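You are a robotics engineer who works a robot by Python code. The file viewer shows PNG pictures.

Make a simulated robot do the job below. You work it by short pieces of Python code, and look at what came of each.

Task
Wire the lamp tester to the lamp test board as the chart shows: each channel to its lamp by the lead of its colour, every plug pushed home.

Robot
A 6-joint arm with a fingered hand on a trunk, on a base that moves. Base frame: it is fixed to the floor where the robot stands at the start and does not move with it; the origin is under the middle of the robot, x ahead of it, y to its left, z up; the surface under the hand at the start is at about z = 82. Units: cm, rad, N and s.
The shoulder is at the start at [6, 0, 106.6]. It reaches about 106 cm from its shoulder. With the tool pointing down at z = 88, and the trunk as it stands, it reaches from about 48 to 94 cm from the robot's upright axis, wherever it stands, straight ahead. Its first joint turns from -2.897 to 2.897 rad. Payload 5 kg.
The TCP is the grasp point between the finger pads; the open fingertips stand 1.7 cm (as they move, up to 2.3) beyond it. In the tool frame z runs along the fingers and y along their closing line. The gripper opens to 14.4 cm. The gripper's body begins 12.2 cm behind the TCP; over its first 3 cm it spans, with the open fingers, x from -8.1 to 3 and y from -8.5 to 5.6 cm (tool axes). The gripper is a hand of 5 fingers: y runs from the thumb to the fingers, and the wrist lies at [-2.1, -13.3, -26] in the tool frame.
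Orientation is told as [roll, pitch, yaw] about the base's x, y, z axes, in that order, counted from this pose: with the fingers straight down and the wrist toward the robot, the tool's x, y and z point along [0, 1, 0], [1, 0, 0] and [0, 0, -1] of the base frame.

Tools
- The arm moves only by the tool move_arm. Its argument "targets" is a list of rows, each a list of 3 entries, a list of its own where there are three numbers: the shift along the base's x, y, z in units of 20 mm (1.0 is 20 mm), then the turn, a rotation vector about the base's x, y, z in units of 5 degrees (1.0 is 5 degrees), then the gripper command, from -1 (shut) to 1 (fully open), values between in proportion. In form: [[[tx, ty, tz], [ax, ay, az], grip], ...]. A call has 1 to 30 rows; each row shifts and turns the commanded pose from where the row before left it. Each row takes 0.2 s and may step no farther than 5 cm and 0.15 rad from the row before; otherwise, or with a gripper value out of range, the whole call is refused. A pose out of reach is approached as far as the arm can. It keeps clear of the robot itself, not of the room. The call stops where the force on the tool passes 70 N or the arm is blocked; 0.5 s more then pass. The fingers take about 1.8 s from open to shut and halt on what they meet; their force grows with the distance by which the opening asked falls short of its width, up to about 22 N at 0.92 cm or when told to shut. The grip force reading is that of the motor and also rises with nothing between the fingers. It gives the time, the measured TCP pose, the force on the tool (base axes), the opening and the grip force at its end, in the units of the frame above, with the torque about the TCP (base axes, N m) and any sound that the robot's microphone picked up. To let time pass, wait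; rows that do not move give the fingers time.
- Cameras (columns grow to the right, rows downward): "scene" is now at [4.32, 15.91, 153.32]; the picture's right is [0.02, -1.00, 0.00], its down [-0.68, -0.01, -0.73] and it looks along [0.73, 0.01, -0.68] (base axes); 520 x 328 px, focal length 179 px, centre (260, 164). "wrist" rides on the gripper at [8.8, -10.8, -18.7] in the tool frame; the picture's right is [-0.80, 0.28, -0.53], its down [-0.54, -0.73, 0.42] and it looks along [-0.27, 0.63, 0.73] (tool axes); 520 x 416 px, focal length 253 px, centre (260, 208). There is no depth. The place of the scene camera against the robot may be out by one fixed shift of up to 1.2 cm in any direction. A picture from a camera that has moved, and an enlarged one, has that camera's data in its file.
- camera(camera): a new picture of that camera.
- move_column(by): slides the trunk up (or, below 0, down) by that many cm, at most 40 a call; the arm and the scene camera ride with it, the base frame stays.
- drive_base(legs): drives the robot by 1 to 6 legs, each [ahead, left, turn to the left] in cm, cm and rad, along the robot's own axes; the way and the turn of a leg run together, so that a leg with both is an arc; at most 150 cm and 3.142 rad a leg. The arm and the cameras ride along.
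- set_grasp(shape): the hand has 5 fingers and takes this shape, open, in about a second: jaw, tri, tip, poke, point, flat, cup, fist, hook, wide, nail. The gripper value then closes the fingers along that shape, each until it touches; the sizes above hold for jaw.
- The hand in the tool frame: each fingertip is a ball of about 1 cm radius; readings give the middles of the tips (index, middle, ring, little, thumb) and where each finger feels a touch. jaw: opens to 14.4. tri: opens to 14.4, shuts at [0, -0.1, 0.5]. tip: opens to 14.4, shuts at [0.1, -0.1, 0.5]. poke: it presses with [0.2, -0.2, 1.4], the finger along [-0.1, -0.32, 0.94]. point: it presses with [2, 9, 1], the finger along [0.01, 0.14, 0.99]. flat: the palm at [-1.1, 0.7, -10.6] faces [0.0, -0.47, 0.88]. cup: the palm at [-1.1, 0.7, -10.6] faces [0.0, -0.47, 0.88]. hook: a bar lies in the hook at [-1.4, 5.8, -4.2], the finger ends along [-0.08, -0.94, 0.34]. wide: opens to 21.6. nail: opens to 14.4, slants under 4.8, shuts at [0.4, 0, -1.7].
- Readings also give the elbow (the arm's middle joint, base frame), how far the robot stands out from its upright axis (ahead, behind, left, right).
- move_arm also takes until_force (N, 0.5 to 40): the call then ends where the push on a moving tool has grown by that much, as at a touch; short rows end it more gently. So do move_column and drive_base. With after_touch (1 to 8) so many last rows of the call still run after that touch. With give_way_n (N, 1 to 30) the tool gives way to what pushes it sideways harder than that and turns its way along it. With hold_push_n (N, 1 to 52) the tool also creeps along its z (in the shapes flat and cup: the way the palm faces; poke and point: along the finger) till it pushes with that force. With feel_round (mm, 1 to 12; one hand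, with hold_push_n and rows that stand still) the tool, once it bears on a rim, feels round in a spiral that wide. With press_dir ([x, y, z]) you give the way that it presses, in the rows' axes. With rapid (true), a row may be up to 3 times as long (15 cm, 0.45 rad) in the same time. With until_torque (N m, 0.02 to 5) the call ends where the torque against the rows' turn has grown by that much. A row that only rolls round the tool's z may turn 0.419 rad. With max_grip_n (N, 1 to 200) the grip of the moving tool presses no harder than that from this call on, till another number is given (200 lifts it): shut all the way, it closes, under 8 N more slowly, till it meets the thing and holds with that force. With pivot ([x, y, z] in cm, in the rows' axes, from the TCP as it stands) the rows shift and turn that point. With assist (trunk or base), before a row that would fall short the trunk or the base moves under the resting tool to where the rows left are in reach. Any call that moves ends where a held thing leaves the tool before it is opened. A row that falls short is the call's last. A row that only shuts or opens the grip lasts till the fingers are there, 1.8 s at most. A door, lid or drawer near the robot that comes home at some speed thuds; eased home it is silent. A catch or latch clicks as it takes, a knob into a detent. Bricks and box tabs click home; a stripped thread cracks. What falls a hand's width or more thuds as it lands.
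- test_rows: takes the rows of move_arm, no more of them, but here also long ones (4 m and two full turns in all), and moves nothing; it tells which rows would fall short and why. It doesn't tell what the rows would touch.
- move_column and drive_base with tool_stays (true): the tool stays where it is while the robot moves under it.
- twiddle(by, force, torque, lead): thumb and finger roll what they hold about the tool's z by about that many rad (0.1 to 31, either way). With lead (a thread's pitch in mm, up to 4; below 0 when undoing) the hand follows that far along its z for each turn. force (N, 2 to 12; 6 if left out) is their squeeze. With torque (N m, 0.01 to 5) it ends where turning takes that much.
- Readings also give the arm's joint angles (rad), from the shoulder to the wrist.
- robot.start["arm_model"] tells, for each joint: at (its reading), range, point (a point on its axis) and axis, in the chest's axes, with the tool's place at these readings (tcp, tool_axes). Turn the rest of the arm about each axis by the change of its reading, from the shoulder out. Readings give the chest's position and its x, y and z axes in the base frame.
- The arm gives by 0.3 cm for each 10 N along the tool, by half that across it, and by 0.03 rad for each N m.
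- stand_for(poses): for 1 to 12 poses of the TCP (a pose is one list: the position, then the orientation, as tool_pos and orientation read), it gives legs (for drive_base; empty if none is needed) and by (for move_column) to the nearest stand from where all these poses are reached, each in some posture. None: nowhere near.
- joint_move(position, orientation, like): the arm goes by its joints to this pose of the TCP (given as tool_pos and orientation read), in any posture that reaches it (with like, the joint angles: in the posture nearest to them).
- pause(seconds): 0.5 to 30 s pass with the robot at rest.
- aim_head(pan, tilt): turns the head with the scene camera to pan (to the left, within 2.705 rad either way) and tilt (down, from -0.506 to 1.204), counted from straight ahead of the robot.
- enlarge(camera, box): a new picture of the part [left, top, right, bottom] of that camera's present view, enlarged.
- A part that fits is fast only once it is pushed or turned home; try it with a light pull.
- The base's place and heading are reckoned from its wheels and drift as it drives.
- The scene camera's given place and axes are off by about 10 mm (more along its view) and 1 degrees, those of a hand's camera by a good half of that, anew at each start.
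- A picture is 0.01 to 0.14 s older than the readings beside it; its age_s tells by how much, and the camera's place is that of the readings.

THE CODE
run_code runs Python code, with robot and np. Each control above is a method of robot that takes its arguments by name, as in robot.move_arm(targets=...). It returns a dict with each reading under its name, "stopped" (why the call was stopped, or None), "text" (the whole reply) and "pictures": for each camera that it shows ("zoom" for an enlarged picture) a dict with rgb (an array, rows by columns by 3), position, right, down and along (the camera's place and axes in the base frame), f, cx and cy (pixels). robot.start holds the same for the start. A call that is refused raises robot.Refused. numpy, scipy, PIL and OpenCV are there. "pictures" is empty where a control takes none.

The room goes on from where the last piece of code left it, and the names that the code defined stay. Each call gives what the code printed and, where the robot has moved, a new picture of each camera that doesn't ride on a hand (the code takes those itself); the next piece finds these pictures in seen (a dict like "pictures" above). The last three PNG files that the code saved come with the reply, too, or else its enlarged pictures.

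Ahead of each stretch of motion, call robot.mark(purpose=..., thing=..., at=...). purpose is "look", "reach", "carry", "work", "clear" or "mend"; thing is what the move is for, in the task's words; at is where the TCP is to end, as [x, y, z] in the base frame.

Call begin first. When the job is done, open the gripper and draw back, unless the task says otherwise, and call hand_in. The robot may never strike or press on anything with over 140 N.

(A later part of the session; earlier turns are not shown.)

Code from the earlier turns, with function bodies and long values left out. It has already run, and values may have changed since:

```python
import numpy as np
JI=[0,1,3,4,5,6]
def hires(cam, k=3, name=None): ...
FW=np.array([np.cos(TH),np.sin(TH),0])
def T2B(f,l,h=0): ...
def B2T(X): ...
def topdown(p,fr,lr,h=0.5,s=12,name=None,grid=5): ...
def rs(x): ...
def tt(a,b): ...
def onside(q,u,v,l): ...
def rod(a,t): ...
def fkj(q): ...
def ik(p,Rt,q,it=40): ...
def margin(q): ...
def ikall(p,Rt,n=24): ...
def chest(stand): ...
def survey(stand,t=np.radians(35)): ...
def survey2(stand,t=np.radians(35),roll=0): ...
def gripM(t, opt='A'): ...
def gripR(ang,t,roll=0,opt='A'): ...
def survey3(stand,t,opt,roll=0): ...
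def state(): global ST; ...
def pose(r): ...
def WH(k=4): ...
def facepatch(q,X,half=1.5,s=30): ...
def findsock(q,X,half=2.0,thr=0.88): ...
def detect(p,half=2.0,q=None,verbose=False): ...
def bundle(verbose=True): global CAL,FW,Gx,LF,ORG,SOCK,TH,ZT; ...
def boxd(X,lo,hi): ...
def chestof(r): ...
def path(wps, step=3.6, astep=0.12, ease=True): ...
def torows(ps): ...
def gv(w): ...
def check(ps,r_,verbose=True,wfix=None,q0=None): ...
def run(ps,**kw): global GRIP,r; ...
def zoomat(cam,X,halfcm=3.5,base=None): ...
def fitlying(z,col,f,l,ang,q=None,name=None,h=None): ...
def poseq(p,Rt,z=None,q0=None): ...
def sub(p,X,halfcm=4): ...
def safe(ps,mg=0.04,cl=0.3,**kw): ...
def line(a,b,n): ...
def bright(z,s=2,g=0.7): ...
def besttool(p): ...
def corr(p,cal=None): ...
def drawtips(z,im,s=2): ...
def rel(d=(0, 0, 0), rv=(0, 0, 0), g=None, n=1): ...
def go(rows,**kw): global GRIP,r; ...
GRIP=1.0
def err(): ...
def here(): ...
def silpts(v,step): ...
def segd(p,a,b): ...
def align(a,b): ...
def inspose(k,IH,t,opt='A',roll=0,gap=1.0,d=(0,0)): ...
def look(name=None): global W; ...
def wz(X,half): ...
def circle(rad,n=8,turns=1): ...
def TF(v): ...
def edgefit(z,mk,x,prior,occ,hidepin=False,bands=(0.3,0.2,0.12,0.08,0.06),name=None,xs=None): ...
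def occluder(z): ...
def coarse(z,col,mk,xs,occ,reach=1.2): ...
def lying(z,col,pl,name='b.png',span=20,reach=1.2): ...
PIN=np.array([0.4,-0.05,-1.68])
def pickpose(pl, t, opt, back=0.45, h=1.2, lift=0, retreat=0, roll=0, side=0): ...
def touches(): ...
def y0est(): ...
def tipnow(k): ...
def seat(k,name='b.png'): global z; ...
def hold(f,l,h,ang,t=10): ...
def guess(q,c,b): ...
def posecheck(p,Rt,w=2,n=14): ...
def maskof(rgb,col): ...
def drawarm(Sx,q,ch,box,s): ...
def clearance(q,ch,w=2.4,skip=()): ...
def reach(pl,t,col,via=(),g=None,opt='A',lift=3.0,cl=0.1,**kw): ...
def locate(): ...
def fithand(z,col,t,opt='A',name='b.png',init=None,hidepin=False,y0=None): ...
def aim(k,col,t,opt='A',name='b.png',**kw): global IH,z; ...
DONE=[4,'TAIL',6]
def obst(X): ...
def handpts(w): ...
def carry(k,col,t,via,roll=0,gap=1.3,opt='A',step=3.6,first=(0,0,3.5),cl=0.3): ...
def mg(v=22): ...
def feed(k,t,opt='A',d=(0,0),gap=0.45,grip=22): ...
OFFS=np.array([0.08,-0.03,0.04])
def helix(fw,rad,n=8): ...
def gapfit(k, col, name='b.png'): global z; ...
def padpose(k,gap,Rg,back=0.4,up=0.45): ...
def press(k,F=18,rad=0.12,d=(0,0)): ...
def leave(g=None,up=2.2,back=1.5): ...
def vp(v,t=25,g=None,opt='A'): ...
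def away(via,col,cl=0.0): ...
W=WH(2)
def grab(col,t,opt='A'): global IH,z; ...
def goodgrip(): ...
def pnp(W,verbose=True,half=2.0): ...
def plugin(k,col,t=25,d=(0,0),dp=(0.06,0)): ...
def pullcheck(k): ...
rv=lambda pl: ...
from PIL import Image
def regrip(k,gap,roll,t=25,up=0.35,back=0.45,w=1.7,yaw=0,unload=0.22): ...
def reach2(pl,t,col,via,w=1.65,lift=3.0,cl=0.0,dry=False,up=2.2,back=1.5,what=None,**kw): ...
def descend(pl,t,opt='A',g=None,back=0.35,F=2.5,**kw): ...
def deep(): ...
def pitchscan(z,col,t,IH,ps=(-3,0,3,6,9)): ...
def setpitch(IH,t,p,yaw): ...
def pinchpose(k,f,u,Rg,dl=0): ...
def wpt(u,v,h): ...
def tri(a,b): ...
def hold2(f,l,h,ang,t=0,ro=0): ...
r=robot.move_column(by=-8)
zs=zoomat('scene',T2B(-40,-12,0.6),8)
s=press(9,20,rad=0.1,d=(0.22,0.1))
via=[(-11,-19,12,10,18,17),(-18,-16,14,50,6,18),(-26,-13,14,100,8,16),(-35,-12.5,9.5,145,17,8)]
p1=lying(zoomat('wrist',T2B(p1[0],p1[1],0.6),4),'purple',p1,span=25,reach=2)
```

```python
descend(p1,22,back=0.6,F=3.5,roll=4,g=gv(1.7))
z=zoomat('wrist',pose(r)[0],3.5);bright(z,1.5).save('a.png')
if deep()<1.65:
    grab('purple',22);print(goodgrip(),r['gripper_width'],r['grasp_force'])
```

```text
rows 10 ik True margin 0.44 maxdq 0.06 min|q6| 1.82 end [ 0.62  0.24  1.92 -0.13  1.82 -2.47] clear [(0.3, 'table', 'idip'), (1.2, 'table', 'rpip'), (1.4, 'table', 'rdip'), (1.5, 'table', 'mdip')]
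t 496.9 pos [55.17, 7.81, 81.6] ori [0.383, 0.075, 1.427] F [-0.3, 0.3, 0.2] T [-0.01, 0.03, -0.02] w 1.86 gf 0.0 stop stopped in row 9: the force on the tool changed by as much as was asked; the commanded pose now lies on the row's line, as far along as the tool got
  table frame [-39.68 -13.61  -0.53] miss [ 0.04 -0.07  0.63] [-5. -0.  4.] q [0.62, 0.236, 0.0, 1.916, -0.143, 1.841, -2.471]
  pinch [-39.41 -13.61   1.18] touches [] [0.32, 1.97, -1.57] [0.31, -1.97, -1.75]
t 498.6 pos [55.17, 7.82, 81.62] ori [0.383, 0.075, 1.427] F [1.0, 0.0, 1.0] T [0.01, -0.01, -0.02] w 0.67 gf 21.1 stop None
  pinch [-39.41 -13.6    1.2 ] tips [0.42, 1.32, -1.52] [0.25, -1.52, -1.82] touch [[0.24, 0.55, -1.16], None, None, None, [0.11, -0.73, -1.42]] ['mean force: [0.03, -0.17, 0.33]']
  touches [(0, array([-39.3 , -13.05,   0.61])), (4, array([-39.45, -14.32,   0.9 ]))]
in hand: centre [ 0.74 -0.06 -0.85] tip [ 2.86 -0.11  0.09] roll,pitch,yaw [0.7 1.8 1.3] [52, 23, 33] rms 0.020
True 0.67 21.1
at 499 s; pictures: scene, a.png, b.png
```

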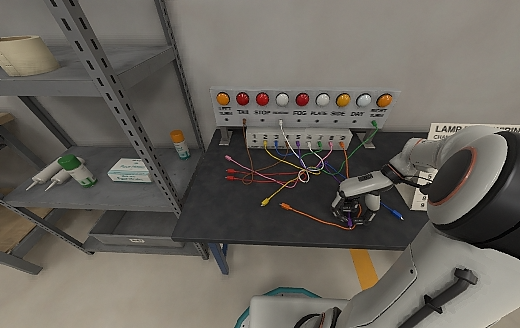

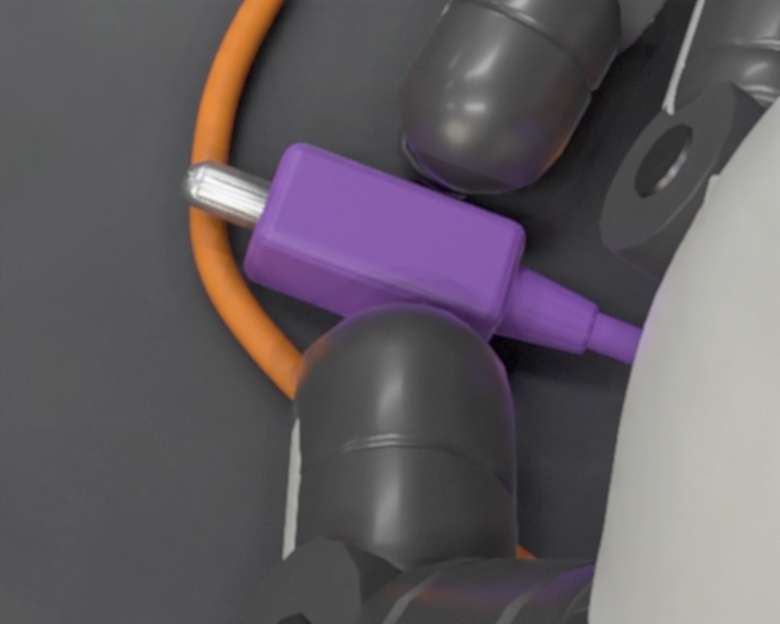

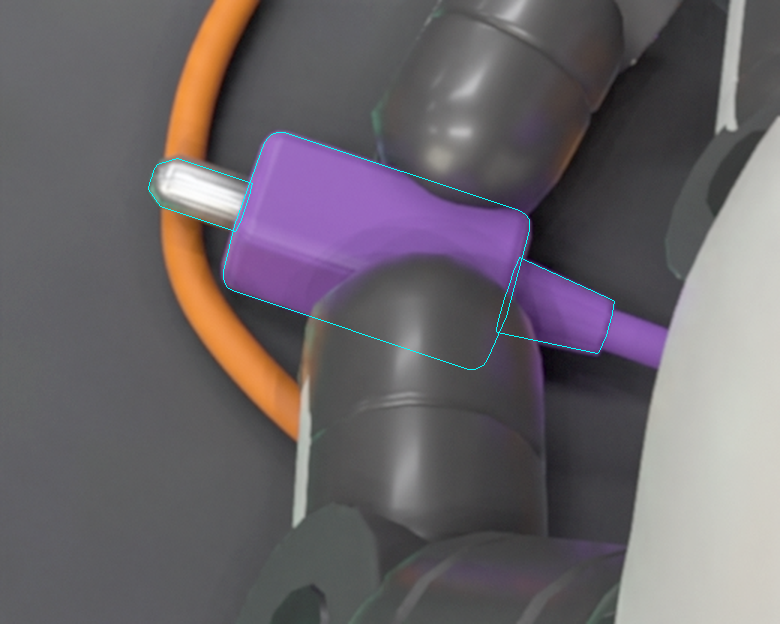

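```python
via=[(-36,-12,9.5,138,17,8),(-29,-11,13,100,9,16),(-22,-12,16,58,7,18),(-14,-15,17,22,14,13),(-7.5,-17,15.7,4,21,9)]
carry('SIDE','purple',22,via,roll=8,gap=2.3,first=(0,0,3.5),cl=0.2)
```

```text
rows 29 ik True margin 0.53 maxdq 0.18 min|q6| 1.22 end [ 0.12  0.45  1.3  -0.91  1.24  1.51] clear [(1.0, 'table', 'idip'), (1.8, 'table', 'rpip'), (2.1, 'table', 'rdip'), (2.2, 'table', 'lpip')]
  at home: closed [(1.1, 'board', 'itip'), (1.2, 'board', 'ttip')] open [(1.1, 'board', 'itip'), (1.2, 'board', 'ttip')] margin 1.10
t 504.9 pos [95.02, 10.22, 94.04] ori [0.408, 0.137, -1.445] F [-0.2, 0.2, 0.1] T [0.03, 0.01, -0.01] w 0.66 gf 20.1 stop None
  table frame [  0.09 -17.08  11.91] miss [ 0.05  0.03 -0.02] [-3.  4.  2.] q [0.119, 0.447, 0.0, 1.293, -0.909, 1.246, 1.497]
  touch [[0.24, 0.62, -1.17], None, None, None, [0.17, -0.7, -1.38]]
pnp ['SIDE'] shift [ 0.05 -0.05  0.04] rot [ 0. -0. -0.] rms 0.03
in hand: centre [ 0.7  -0.03 -0.78] tip [ 2.84 -0.15  0.1 ] roll,pitch,yaw [-2.   0.2  2.9] [55, 22, 35] rms 0.015
pin tip from socket (f,l,h) [-2.19  0.01  0.03] axis yaw 1.4 pitch 1.4
at 505 s; pictures: scene, a.png, b.png
```

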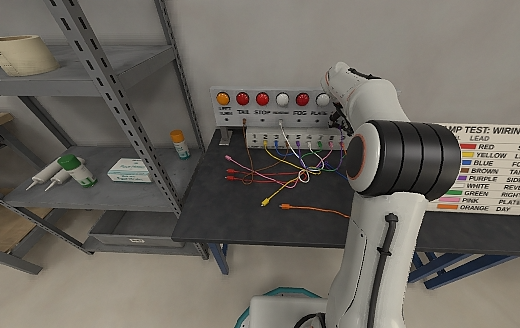

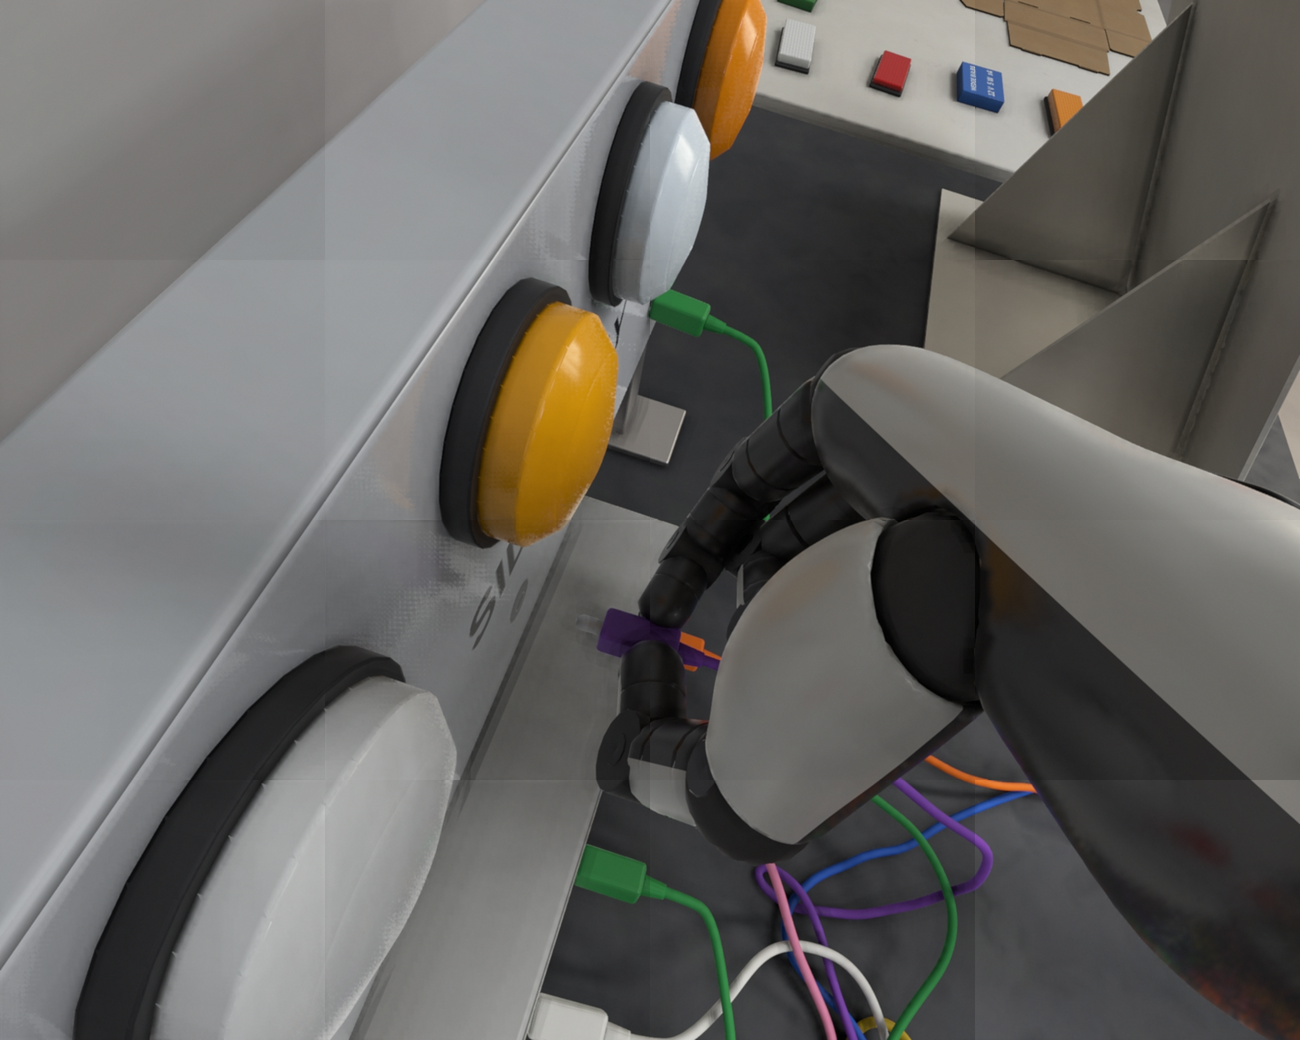

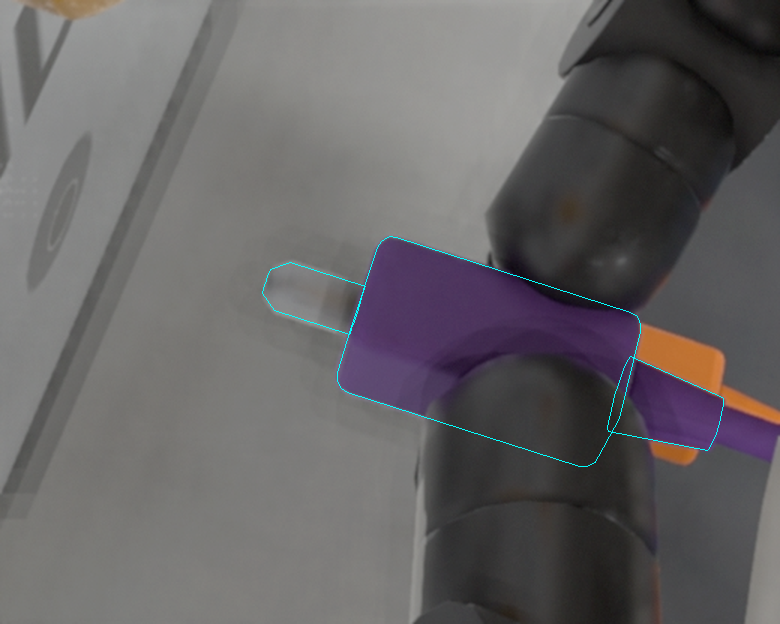

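```python
e=feed('SIDE',22)
go(circle(0.08,6,1)+rel(n=1),hold_push_n=10,press_dir=FW.tolist());print(tipnow('SIDE')+OFFS)
x,(C,Rp)=gapfit('SIDE','purple');P,R=besttool(W);print('centre in tool',R.T@(C-P))
```

```text
t 507.6 pos [97.29, 10.69, 94.18] ori [0.389, 0.136, -1.469] F [0.3, 1.0, -1.0] T [0.01, 0.04, 0.06] w 0.52 gf 21.3 stop stopped in row 11: the force on the tool changed by as much as was asked; the commanded pose now lies on the row's line, as far along as the tool got
  pinch [  2.13 -17.12  13.75] tips [0.42, 1.32, -1.52] [0.25, -1.52, -1.82] touch [[0.42, 0.57, -1.4], None, None, None, [0.19, -0.68, -1.5]] []
  tip at [0.16 0.12 0.09] F [ 0.44  0.95 -1.  ]
t 509.6 pos [97.58, 10.76, 94.24] ori [0.389, 0.138, -1.473] F [-7.6, -0.7, 1.3] T [-0.01, -0.11, 0.03] w 0.6 gf 21.6 stop None
  pinch [  2.42 -17.1   13.81] tips [0.42, 1.32, -1.52] [0.29, -1.45, -1.84] touch [[0.4, 0.58, -1.38], None, None, None, [0.06, -0.71, -1.46]] []
[0.46 0.13 0.15]
pnp: no sockets
  gap 0.54 roll,pitch,yaw [-3.5  0.1 -0. ] [52, 23, 0] rms 0.006
centre in tool [ 0.65 -0.01 -0.76]
at 510 s; pictures: scene, b.png
```

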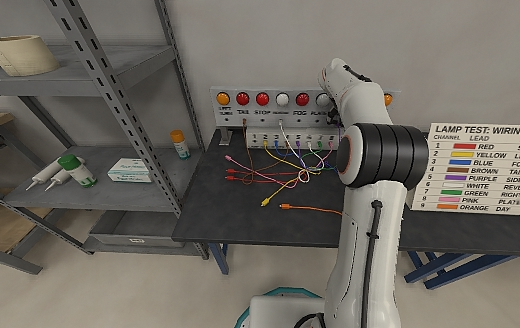

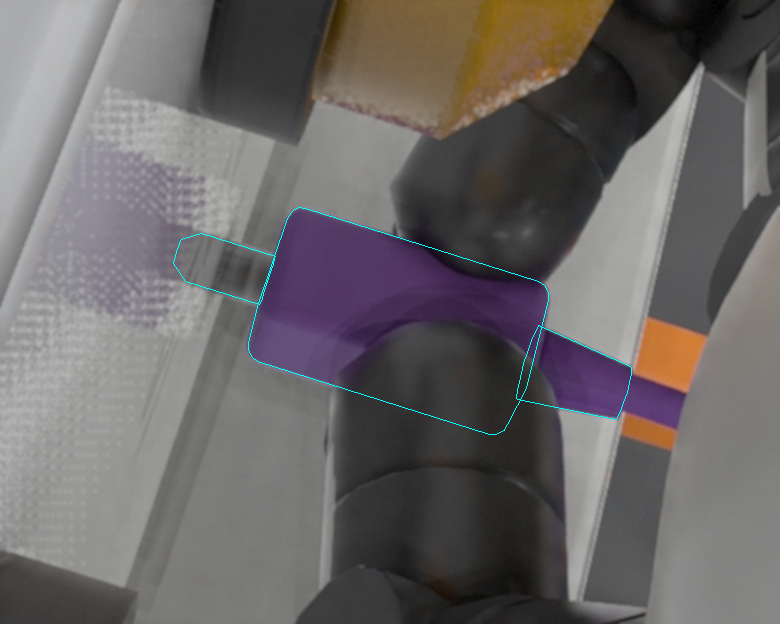

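```python
def sink(k,col,dz,df=0.0,w=1.5,F=19,dl=0.0):
    g=gv(w)
    go(rel((-0.15,0,0),g=-1,n=1)+rel(g=g,n=2)+rel((df,dl,-dz),g=g,n=2)+rel(g=-1,n=2),max_grip_n=mg(22));print(touches(),r['grasp_force'])
    s=press(k,F,rad=0.1,d=(0.1,0))
    if s: pullcheck(k);DONE.append(k)
    gapfit(k,col);return s
```

```text
at 510 s; pictures: none, as the robot has not moved
```

```python
sink('SIDE','purple',0.6,df=0.15,dl=-0.03)
S=hires('scene',6);topdown(S,(-50,8),(-45,45),s=14,name='s.png')
```

```text
t 513.3 pos [97.96, 10.85, 93.54] ori [0.386, 0.138, -1.473] F [-0.4, -0.7, 0.2] T [-0.01, 0.0, -0.04] w 0.72 gf 21.1 stop None
  pinch [  2.82 -17.06  13.11] tips [0.66, 1.42, -1.59] [0.31, -1.43, -1.86] touch [[0.42, 0.71, -1.64], None, None, None, [0.39, -0.59, -1.75]] ['mean force: [-0.23, 0.04, 0.19]']
[(0, array([  2.82, -17.81,  12.98])), (4, array([  2.81, -16.54,  13.24]))] 21.1
t 516.1 pos [98.66, 10.91, 93.64] ori [0.391, 0.141, -1.477] F [-15.9, -1.8, 0.1] T [0.04, -0.27, -0.08] w 0.83 gf 20.9 stop None
  pinch [  3.51 -17.11  13.21] tips [0.55, 1.36, -1.71] [0.05, -1.37, -1.96] touch [[0.46, 0.74, -1.57], None, None, None, [0.2, -0.68, -1.75]] ['mean force: [-17.81, -1.7, 0.25]', 'heard: snap']
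  tip at [ 1.54  0.11 -0.45] F [-15.99   0.56   0.1 ] SNAP
t 517.3 pos [98.35, 11.04, 93.57] ori [0.381, 0.135, -1.474] F [4.3, 1.8, -0.1] T [-0.04, 0.11, 0.01] w 0.7 gf 21.2 stop None
  pinch [  3.24 -16.93  13.14] tips [0.55, 1.36, -1.71] [0.3, -1.48, -1.89] touch [[0.53, 0.67, -1.59], None, None, None, [0.34, -0.62, -1.8]] ['mean force: [-0.36, -0.27, 0.05]']
  pull [ 4.52  1.15 -0.1 ] moved [-0.29  0.17 -0.07]
pnp: no sockets
  gap 0.06 roll,pitch,yaw [-2.9  0.9 -0.9] [45, 31, 0] rms 0.011
at 517 s; pictures: scene, b.png, s.png
```

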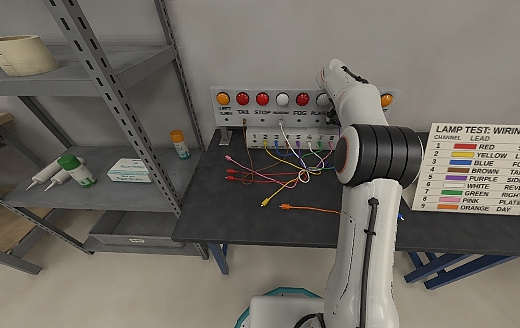

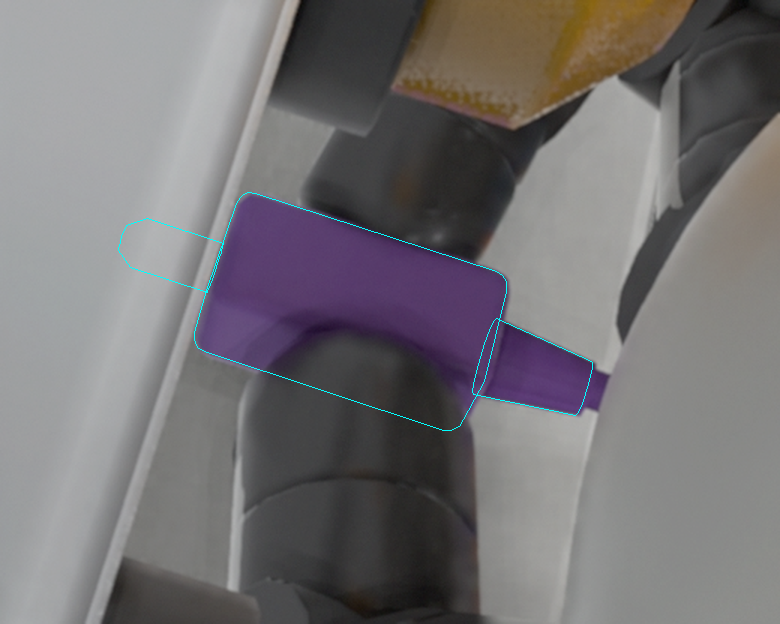

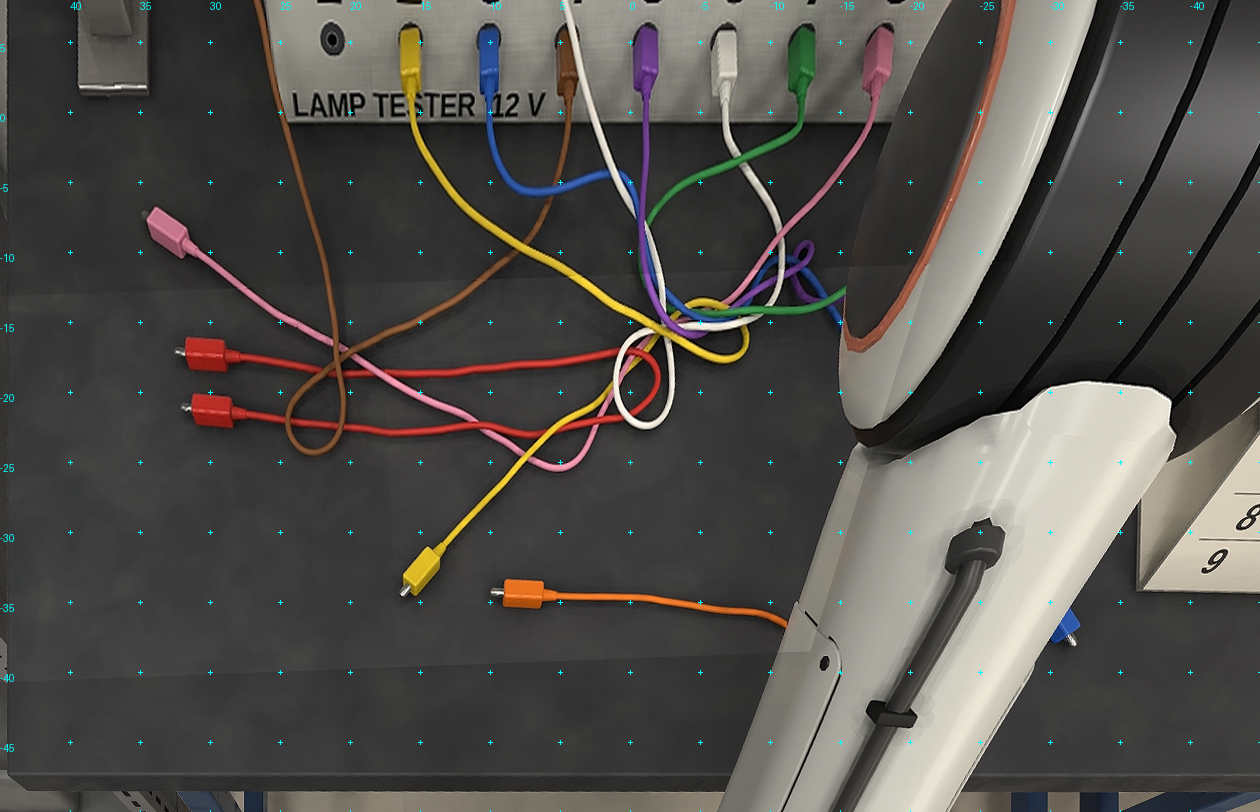

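```python
print(DONE)
o,Rc=chestof(r)
for a in (15,22,32):
  for t,ro in ((0,0),(8,0),(8,-4),(14,-4)):
    Pp,Rp=pickpose((-35.7,-30.5,a),t,'A',roll=ro,back=0);q,ok=ik(Rc.T@(Pp-o),Rc.T@Rp,np.array([.6,-.2,0,2.4,-.9,.6,.9]))
    print(a,t,ro,q[JI].round(2),'%.2f'%margin(q),[c for c in clearance(q,(o,Rc),2) if c[1]=='chart'][:2])
```

```text
[4, 'TAIL', 6, 7, 'RIGHT', 8, 3, 'REVERSE', 2, 5, 9, 'SIDE']
15 0 0 [ 0.55 -0.15  2.31 -0.97  0.74  1.14] 0.26 [(1.3, 'chart', 'ipip'), (1.7, 'chart', 'idip')]
15 8 0 [ 0.63 -0.21  2.38 -0.85  0.55  1.15] 0.19 [(1.7, 'chart', 'idip'), (1.7, 'chart', 'ipip')]
15 8 -4 [ 0.59 -0.23  2.42 -1.05  0.54  1.37] 0.14 [(1.9, 'chart', 'idip'), (2.0, 'chart', 'ipip')]
15 14 -4 [ 0.65 -0.26  2.47 -0.98  0.38  1.41] 0.09 [(2.0, 'chart', 'idip'), (2.3, 'chart', 'ipip')]
22 0 0 [ 0.59 -0.17  2.33 -0.88  0.63  0.98] 0.23 [(0.7, 'chart', 'ipip'), (1.6, 'chart', 'idip')]
22 8 0 [ 0.68 -0.22  2.39 -0.67  0.46  0.9 ] 0.18 [(1.1, 'chart', 'ipip'), (1.6, 'chart', 'idip')]
22 8 -4 [ 0.65 -0.24  2.44 -0.89  0.41  1.15] 0.13 [(1.4, 'chart', 'ipip'), (1.8, 'chart', 'idip')]
22 14 -4 [ 0.72 -0.27  2.48 -0.66  0.26  1.02] 0.09 [(1.7, 'chart', 'ipip'), (1.8, 'chart', 'idip')]
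32 0 0 [ 0.66 -0.19  2.35 -0.67  0.49  0.67] 0.22 [(0.2, 'chart', 'ipip'), (1.7, 'chart', 'idip')]
32 8 0 [ 0.76 -0.22  2.39 -0.25  0.37  0.35] 0.18 [(0.4, 'chart', 'ipip'), (1.6, 'chart', 'idip')]
32 8 -4 [ 0.74 -0.25  2.44 -0.39  0.27  0.54] 0.13 [(0.8, 'chart', 'ipip'), (1.8, 'chart', 'idip')]
32 14 -4 [ 0.82 -0.25  2.46  0.27  0.22 -0.08] 0.10 [(0.9, 'chart', 'ipip'), (1.7, 'chart', 'idip')]
at 517 s; pictures: none, as the robot has not moved
```

```python
bc=(-31.6,-27.9,28)
pre,wp=leave(g=gv(1.7),up=2.0,back=2.0);g=gv(1.6)
H1=pickpose(bc,4,'A',back=0,h=1.0,lift=4.0)
ps=pre+path(wp+[vp((-9,-19,18,4,18,8),g=g),vp((-22,-24,13,18,10,4),g=g),(*H1,g)])[1:];c=safe(ps,cl=0.0,wfix=1.7)
Pp,Rp=pickpose(bc,4,'A',back=0,h=1.0);q,ok=ik(Rc.T@(Pp-o),Rc.T@Rp,c['q']);print(q[JI].round(2),[c for c in clearance(q,(o,Rc),1.6) if c[1]=='chart'][:2])
robot.mark(purpose='reach',thing='blue lead behind its plug, which lies too near the chart',at=Pp.tolist())
run(ps);look('a.png');topdown(W,(-42,-12),(-40,-6),s=34,name='td.png')
S=hires('scene',6);topdown(S,(-50,8),(-45,45),s=14,name='s.png')
```

```text
rows 16 ik True margin 0.30 maxdq 0.11 min|q6| 0.63 end [ 0.55 -0.2   2.26 -0.7   0.63  0.79] clear [(0.1, 'plug', 'itip'), (0.5, 'plug', 'ttip'), (0.7, 'plug', 'mdip'), (0.8, 'board', 'ttip')]
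[ 0.55 -0.15  2.32 -0.78  0.53  0.95] [(2.4, 'chart', 'ipip'), (2.8, 'chart', 'imcp')]
t 522.6 pos [64.96, -5.41, 85.38] ori [0.08, 0.0, -0.935] F [0.4, 0.6, -0.1] T [-0.06, 0.01, -0.01] w 1.72 gf 0.2 stop None
  table frame [-31.94 -28.12   3.25] miss [-0.11 -0.06 -0.04] [ 6. -8. -0.] q [0.557, -0.201, 0.0, 2.262, -0.677, 0.621, 0.777]
pnp: no sockets
at 523 s; pictures: scene, a.png, td.png, s.png
```

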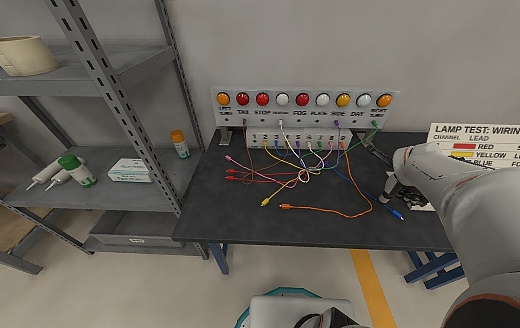

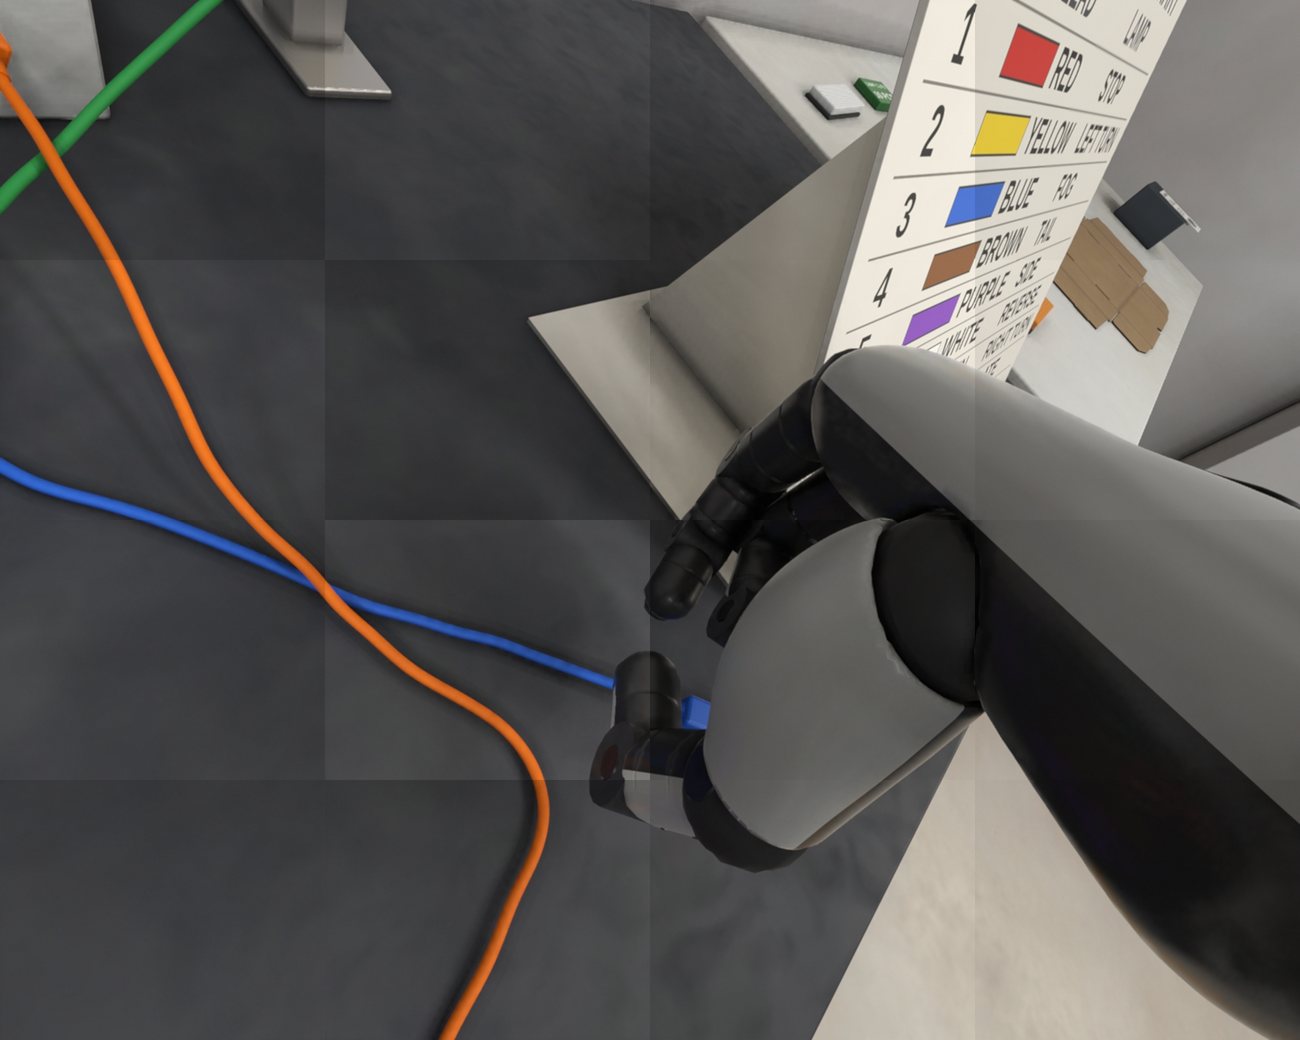

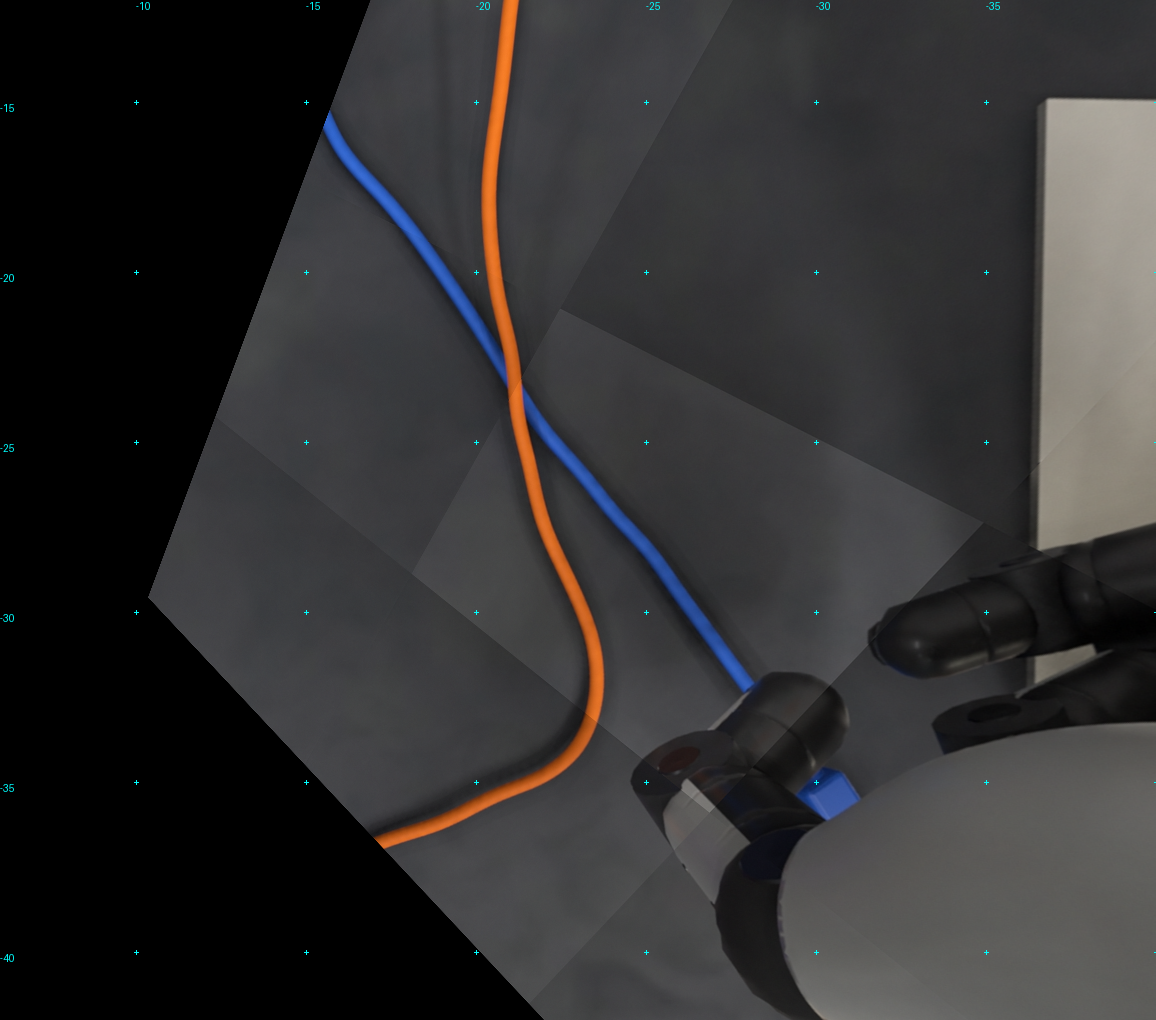

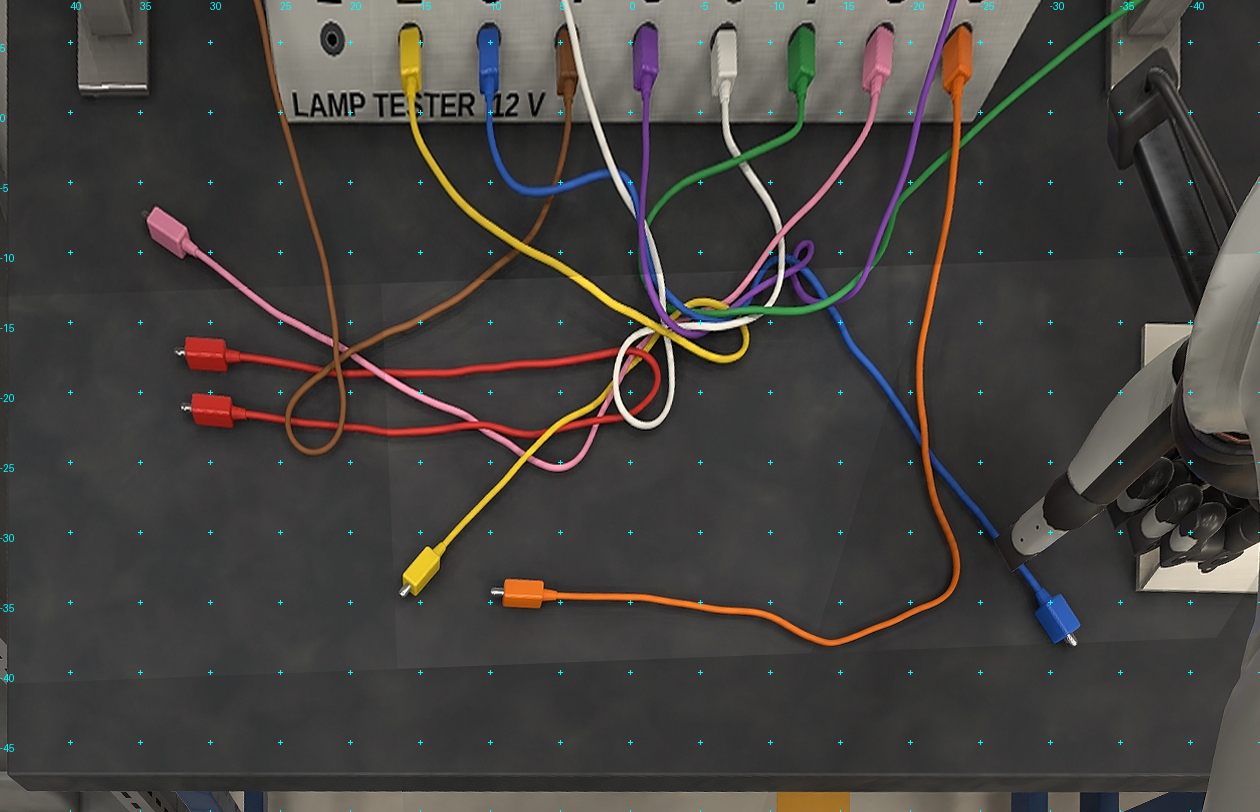

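```python
import inspect
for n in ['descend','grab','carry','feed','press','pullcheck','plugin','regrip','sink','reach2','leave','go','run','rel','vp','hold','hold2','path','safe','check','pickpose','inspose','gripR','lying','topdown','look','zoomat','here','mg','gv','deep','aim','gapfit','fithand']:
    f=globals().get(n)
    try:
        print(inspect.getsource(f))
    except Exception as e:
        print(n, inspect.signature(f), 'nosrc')
```

```text
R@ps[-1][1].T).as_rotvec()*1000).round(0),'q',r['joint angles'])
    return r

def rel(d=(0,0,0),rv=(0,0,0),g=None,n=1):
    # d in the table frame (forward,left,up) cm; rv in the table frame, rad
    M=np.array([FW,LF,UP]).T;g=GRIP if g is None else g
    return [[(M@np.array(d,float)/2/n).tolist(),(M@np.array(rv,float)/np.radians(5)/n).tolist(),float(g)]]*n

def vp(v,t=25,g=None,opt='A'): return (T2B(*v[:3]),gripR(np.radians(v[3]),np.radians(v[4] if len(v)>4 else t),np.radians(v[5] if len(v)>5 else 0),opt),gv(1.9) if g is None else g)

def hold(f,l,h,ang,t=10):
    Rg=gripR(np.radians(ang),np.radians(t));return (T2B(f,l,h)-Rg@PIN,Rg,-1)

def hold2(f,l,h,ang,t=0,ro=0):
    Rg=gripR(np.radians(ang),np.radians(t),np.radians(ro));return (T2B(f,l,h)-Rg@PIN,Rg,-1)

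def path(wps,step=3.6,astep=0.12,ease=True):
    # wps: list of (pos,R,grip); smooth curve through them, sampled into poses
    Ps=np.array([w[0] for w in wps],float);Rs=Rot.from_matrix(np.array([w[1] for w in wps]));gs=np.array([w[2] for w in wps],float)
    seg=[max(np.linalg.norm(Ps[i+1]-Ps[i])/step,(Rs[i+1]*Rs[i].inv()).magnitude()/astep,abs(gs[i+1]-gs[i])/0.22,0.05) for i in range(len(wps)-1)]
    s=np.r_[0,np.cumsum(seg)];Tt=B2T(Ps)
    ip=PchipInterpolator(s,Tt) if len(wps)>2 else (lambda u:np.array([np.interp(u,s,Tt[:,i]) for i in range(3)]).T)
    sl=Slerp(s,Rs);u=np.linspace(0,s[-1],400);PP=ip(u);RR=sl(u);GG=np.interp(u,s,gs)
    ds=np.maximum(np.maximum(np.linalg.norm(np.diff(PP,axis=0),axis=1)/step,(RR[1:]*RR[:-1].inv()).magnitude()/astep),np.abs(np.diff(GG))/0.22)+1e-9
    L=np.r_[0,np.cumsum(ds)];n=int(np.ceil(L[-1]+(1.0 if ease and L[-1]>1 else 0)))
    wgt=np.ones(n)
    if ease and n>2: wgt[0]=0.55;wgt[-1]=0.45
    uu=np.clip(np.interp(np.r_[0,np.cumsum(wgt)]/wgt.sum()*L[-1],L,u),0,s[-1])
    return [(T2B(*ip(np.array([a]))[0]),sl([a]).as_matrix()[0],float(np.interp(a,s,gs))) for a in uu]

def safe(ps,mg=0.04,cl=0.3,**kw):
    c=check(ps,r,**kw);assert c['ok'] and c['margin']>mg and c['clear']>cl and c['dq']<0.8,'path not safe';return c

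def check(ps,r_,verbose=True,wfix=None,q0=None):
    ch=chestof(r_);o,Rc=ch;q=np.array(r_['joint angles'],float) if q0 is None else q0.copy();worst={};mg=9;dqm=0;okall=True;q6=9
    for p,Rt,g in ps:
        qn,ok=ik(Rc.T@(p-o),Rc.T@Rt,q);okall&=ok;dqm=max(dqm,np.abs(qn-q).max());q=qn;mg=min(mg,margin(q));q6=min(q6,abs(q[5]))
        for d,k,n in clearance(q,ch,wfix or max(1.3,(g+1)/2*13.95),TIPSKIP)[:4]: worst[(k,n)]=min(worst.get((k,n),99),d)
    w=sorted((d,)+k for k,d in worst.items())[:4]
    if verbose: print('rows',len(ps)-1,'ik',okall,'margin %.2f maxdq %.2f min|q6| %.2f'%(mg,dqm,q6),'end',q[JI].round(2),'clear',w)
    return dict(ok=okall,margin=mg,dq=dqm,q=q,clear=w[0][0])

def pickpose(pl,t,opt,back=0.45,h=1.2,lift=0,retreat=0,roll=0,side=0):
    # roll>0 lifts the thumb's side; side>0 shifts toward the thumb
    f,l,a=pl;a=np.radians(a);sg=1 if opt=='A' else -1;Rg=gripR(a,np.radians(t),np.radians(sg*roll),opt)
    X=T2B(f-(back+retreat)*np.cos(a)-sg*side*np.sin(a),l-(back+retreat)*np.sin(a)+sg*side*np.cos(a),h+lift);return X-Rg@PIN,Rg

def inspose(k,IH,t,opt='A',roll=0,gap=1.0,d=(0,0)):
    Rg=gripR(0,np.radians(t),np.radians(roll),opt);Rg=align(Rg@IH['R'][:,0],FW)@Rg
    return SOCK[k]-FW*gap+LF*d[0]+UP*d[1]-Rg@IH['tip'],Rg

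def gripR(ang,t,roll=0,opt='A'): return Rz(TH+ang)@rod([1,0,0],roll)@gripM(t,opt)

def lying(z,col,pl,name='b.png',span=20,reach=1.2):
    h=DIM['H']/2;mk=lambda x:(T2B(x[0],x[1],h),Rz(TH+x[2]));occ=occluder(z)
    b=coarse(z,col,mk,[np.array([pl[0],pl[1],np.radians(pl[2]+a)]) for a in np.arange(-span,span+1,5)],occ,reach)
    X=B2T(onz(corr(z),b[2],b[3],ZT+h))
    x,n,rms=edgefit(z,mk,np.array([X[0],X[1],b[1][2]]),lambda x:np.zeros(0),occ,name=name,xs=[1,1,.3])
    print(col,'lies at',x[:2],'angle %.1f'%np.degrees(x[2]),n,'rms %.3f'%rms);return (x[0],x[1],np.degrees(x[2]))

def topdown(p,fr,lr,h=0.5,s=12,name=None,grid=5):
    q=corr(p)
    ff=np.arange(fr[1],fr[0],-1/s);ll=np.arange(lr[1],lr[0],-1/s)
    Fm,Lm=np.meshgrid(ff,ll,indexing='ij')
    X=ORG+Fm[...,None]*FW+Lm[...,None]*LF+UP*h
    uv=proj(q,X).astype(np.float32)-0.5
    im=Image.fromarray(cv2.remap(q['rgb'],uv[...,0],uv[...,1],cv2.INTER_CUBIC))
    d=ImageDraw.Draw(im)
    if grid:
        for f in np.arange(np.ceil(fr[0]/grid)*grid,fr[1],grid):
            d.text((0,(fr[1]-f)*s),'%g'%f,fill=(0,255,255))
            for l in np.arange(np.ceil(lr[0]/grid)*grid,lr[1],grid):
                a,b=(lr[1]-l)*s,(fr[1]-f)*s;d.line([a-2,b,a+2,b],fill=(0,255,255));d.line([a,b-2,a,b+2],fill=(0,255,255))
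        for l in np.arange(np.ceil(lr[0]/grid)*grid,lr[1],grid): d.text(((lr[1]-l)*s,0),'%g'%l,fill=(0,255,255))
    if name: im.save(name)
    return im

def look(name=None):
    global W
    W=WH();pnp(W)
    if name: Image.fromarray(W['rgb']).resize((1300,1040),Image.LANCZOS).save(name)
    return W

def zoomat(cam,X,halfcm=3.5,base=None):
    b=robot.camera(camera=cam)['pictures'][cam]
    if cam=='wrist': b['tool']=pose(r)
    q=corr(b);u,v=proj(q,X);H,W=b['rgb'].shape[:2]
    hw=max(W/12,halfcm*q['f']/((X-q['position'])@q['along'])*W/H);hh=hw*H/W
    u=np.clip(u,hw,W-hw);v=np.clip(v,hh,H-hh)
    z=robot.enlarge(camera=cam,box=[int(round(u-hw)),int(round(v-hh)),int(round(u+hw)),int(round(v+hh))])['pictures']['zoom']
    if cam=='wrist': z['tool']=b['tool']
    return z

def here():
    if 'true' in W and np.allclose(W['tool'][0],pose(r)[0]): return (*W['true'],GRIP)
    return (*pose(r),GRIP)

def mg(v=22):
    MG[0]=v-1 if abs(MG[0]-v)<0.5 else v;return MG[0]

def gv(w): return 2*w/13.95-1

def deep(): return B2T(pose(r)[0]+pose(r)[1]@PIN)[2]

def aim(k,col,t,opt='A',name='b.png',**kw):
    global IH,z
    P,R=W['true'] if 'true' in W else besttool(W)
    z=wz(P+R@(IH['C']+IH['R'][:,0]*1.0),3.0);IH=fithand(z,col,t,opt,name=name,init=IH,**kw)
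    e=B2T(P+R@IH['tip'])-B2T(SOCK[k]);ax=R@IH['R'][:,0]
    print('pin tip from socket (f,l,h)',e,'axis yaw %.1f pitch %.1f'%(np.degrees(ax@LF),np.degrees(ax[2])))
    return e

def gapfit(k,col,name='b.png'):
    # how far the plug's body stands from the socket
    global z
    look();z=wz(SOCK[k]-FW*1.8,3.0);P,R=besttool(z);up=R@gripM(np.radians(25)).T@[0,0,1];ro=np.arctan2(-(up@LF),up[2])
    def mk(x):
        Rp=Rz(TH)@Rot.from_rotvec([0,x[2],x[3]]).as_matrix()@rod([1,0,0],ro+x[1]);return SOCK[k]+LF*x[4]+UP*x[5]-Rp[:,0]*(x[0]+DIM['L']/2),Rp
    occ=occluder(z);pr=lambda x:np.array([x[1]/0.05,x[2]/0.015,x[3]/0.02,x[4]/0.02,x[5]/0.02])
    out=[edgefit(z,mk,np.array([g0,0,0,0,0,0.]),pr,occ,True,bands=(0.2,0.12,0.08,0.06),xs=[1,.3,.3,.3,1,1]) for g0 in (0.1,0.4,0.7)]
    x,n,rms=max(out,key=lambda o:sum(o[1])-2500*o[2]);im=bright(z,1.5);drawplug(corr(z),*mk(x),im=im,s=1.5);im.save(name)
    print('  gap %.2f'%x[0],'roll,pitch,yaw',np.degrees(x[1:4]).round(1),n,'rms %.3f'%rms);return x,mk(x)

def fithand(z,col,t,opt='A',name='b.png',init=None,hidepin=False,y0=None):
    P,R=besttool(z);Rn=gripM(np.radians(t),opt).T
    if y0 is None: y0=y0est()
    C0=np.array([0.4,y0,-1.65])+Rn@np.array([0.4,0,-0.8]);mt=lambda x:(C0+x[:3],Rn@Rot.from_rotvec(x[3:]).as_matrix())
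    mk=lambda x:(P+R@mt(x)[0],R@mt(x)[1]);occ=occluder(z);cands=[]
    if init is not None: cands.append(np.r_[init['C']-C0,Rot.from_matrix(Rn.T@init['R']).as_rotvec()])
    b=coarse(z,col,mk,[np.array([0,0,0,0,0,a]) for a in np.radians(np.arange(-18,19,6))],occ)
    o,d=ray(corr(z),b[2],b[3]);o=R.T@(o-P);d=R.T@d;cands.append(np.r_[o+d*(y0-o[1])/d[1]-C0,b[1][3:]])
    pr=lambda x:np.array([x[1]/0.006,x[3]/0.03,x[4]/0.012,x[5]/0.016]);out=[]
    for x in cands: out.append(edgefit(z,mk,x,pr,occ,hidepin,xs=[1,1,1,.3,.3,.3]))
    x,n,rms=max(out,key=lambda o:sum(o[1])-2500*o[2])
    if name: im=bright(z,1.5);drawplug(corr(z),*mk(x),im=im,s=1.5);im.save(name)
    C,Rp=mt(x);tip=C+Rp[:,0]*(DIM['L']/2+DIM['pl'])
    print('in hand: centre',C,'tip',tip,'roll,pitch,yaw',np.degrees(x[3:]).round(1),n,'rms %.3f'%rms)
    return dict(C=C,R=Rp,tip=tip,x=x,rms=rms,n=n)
at 523 s; pictures: none, as the robot has not moved
```

```python
S=hires('scene',6)
topdown(S,(-48,6),(-42,46),s=14,name='a.png')
look('b.png')
topdown(W,(-42,-18),(-40,-12),s=36,name='c.png',grid=2)
print(B2T(pose(r)[0]),r['opening'],GRIP,PIN)
```

```text
pnp: no sockets
Traceback (most recent call last):
  File "code186", line 5, in <module>
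    print(B2T(pose(r)[0]),r['opening'],GRIP,PIN)
                          ~^^^^^^^^^^^
KeyError: 'opening'
at 523 s; pictures: a.png, b.png, c.png
```

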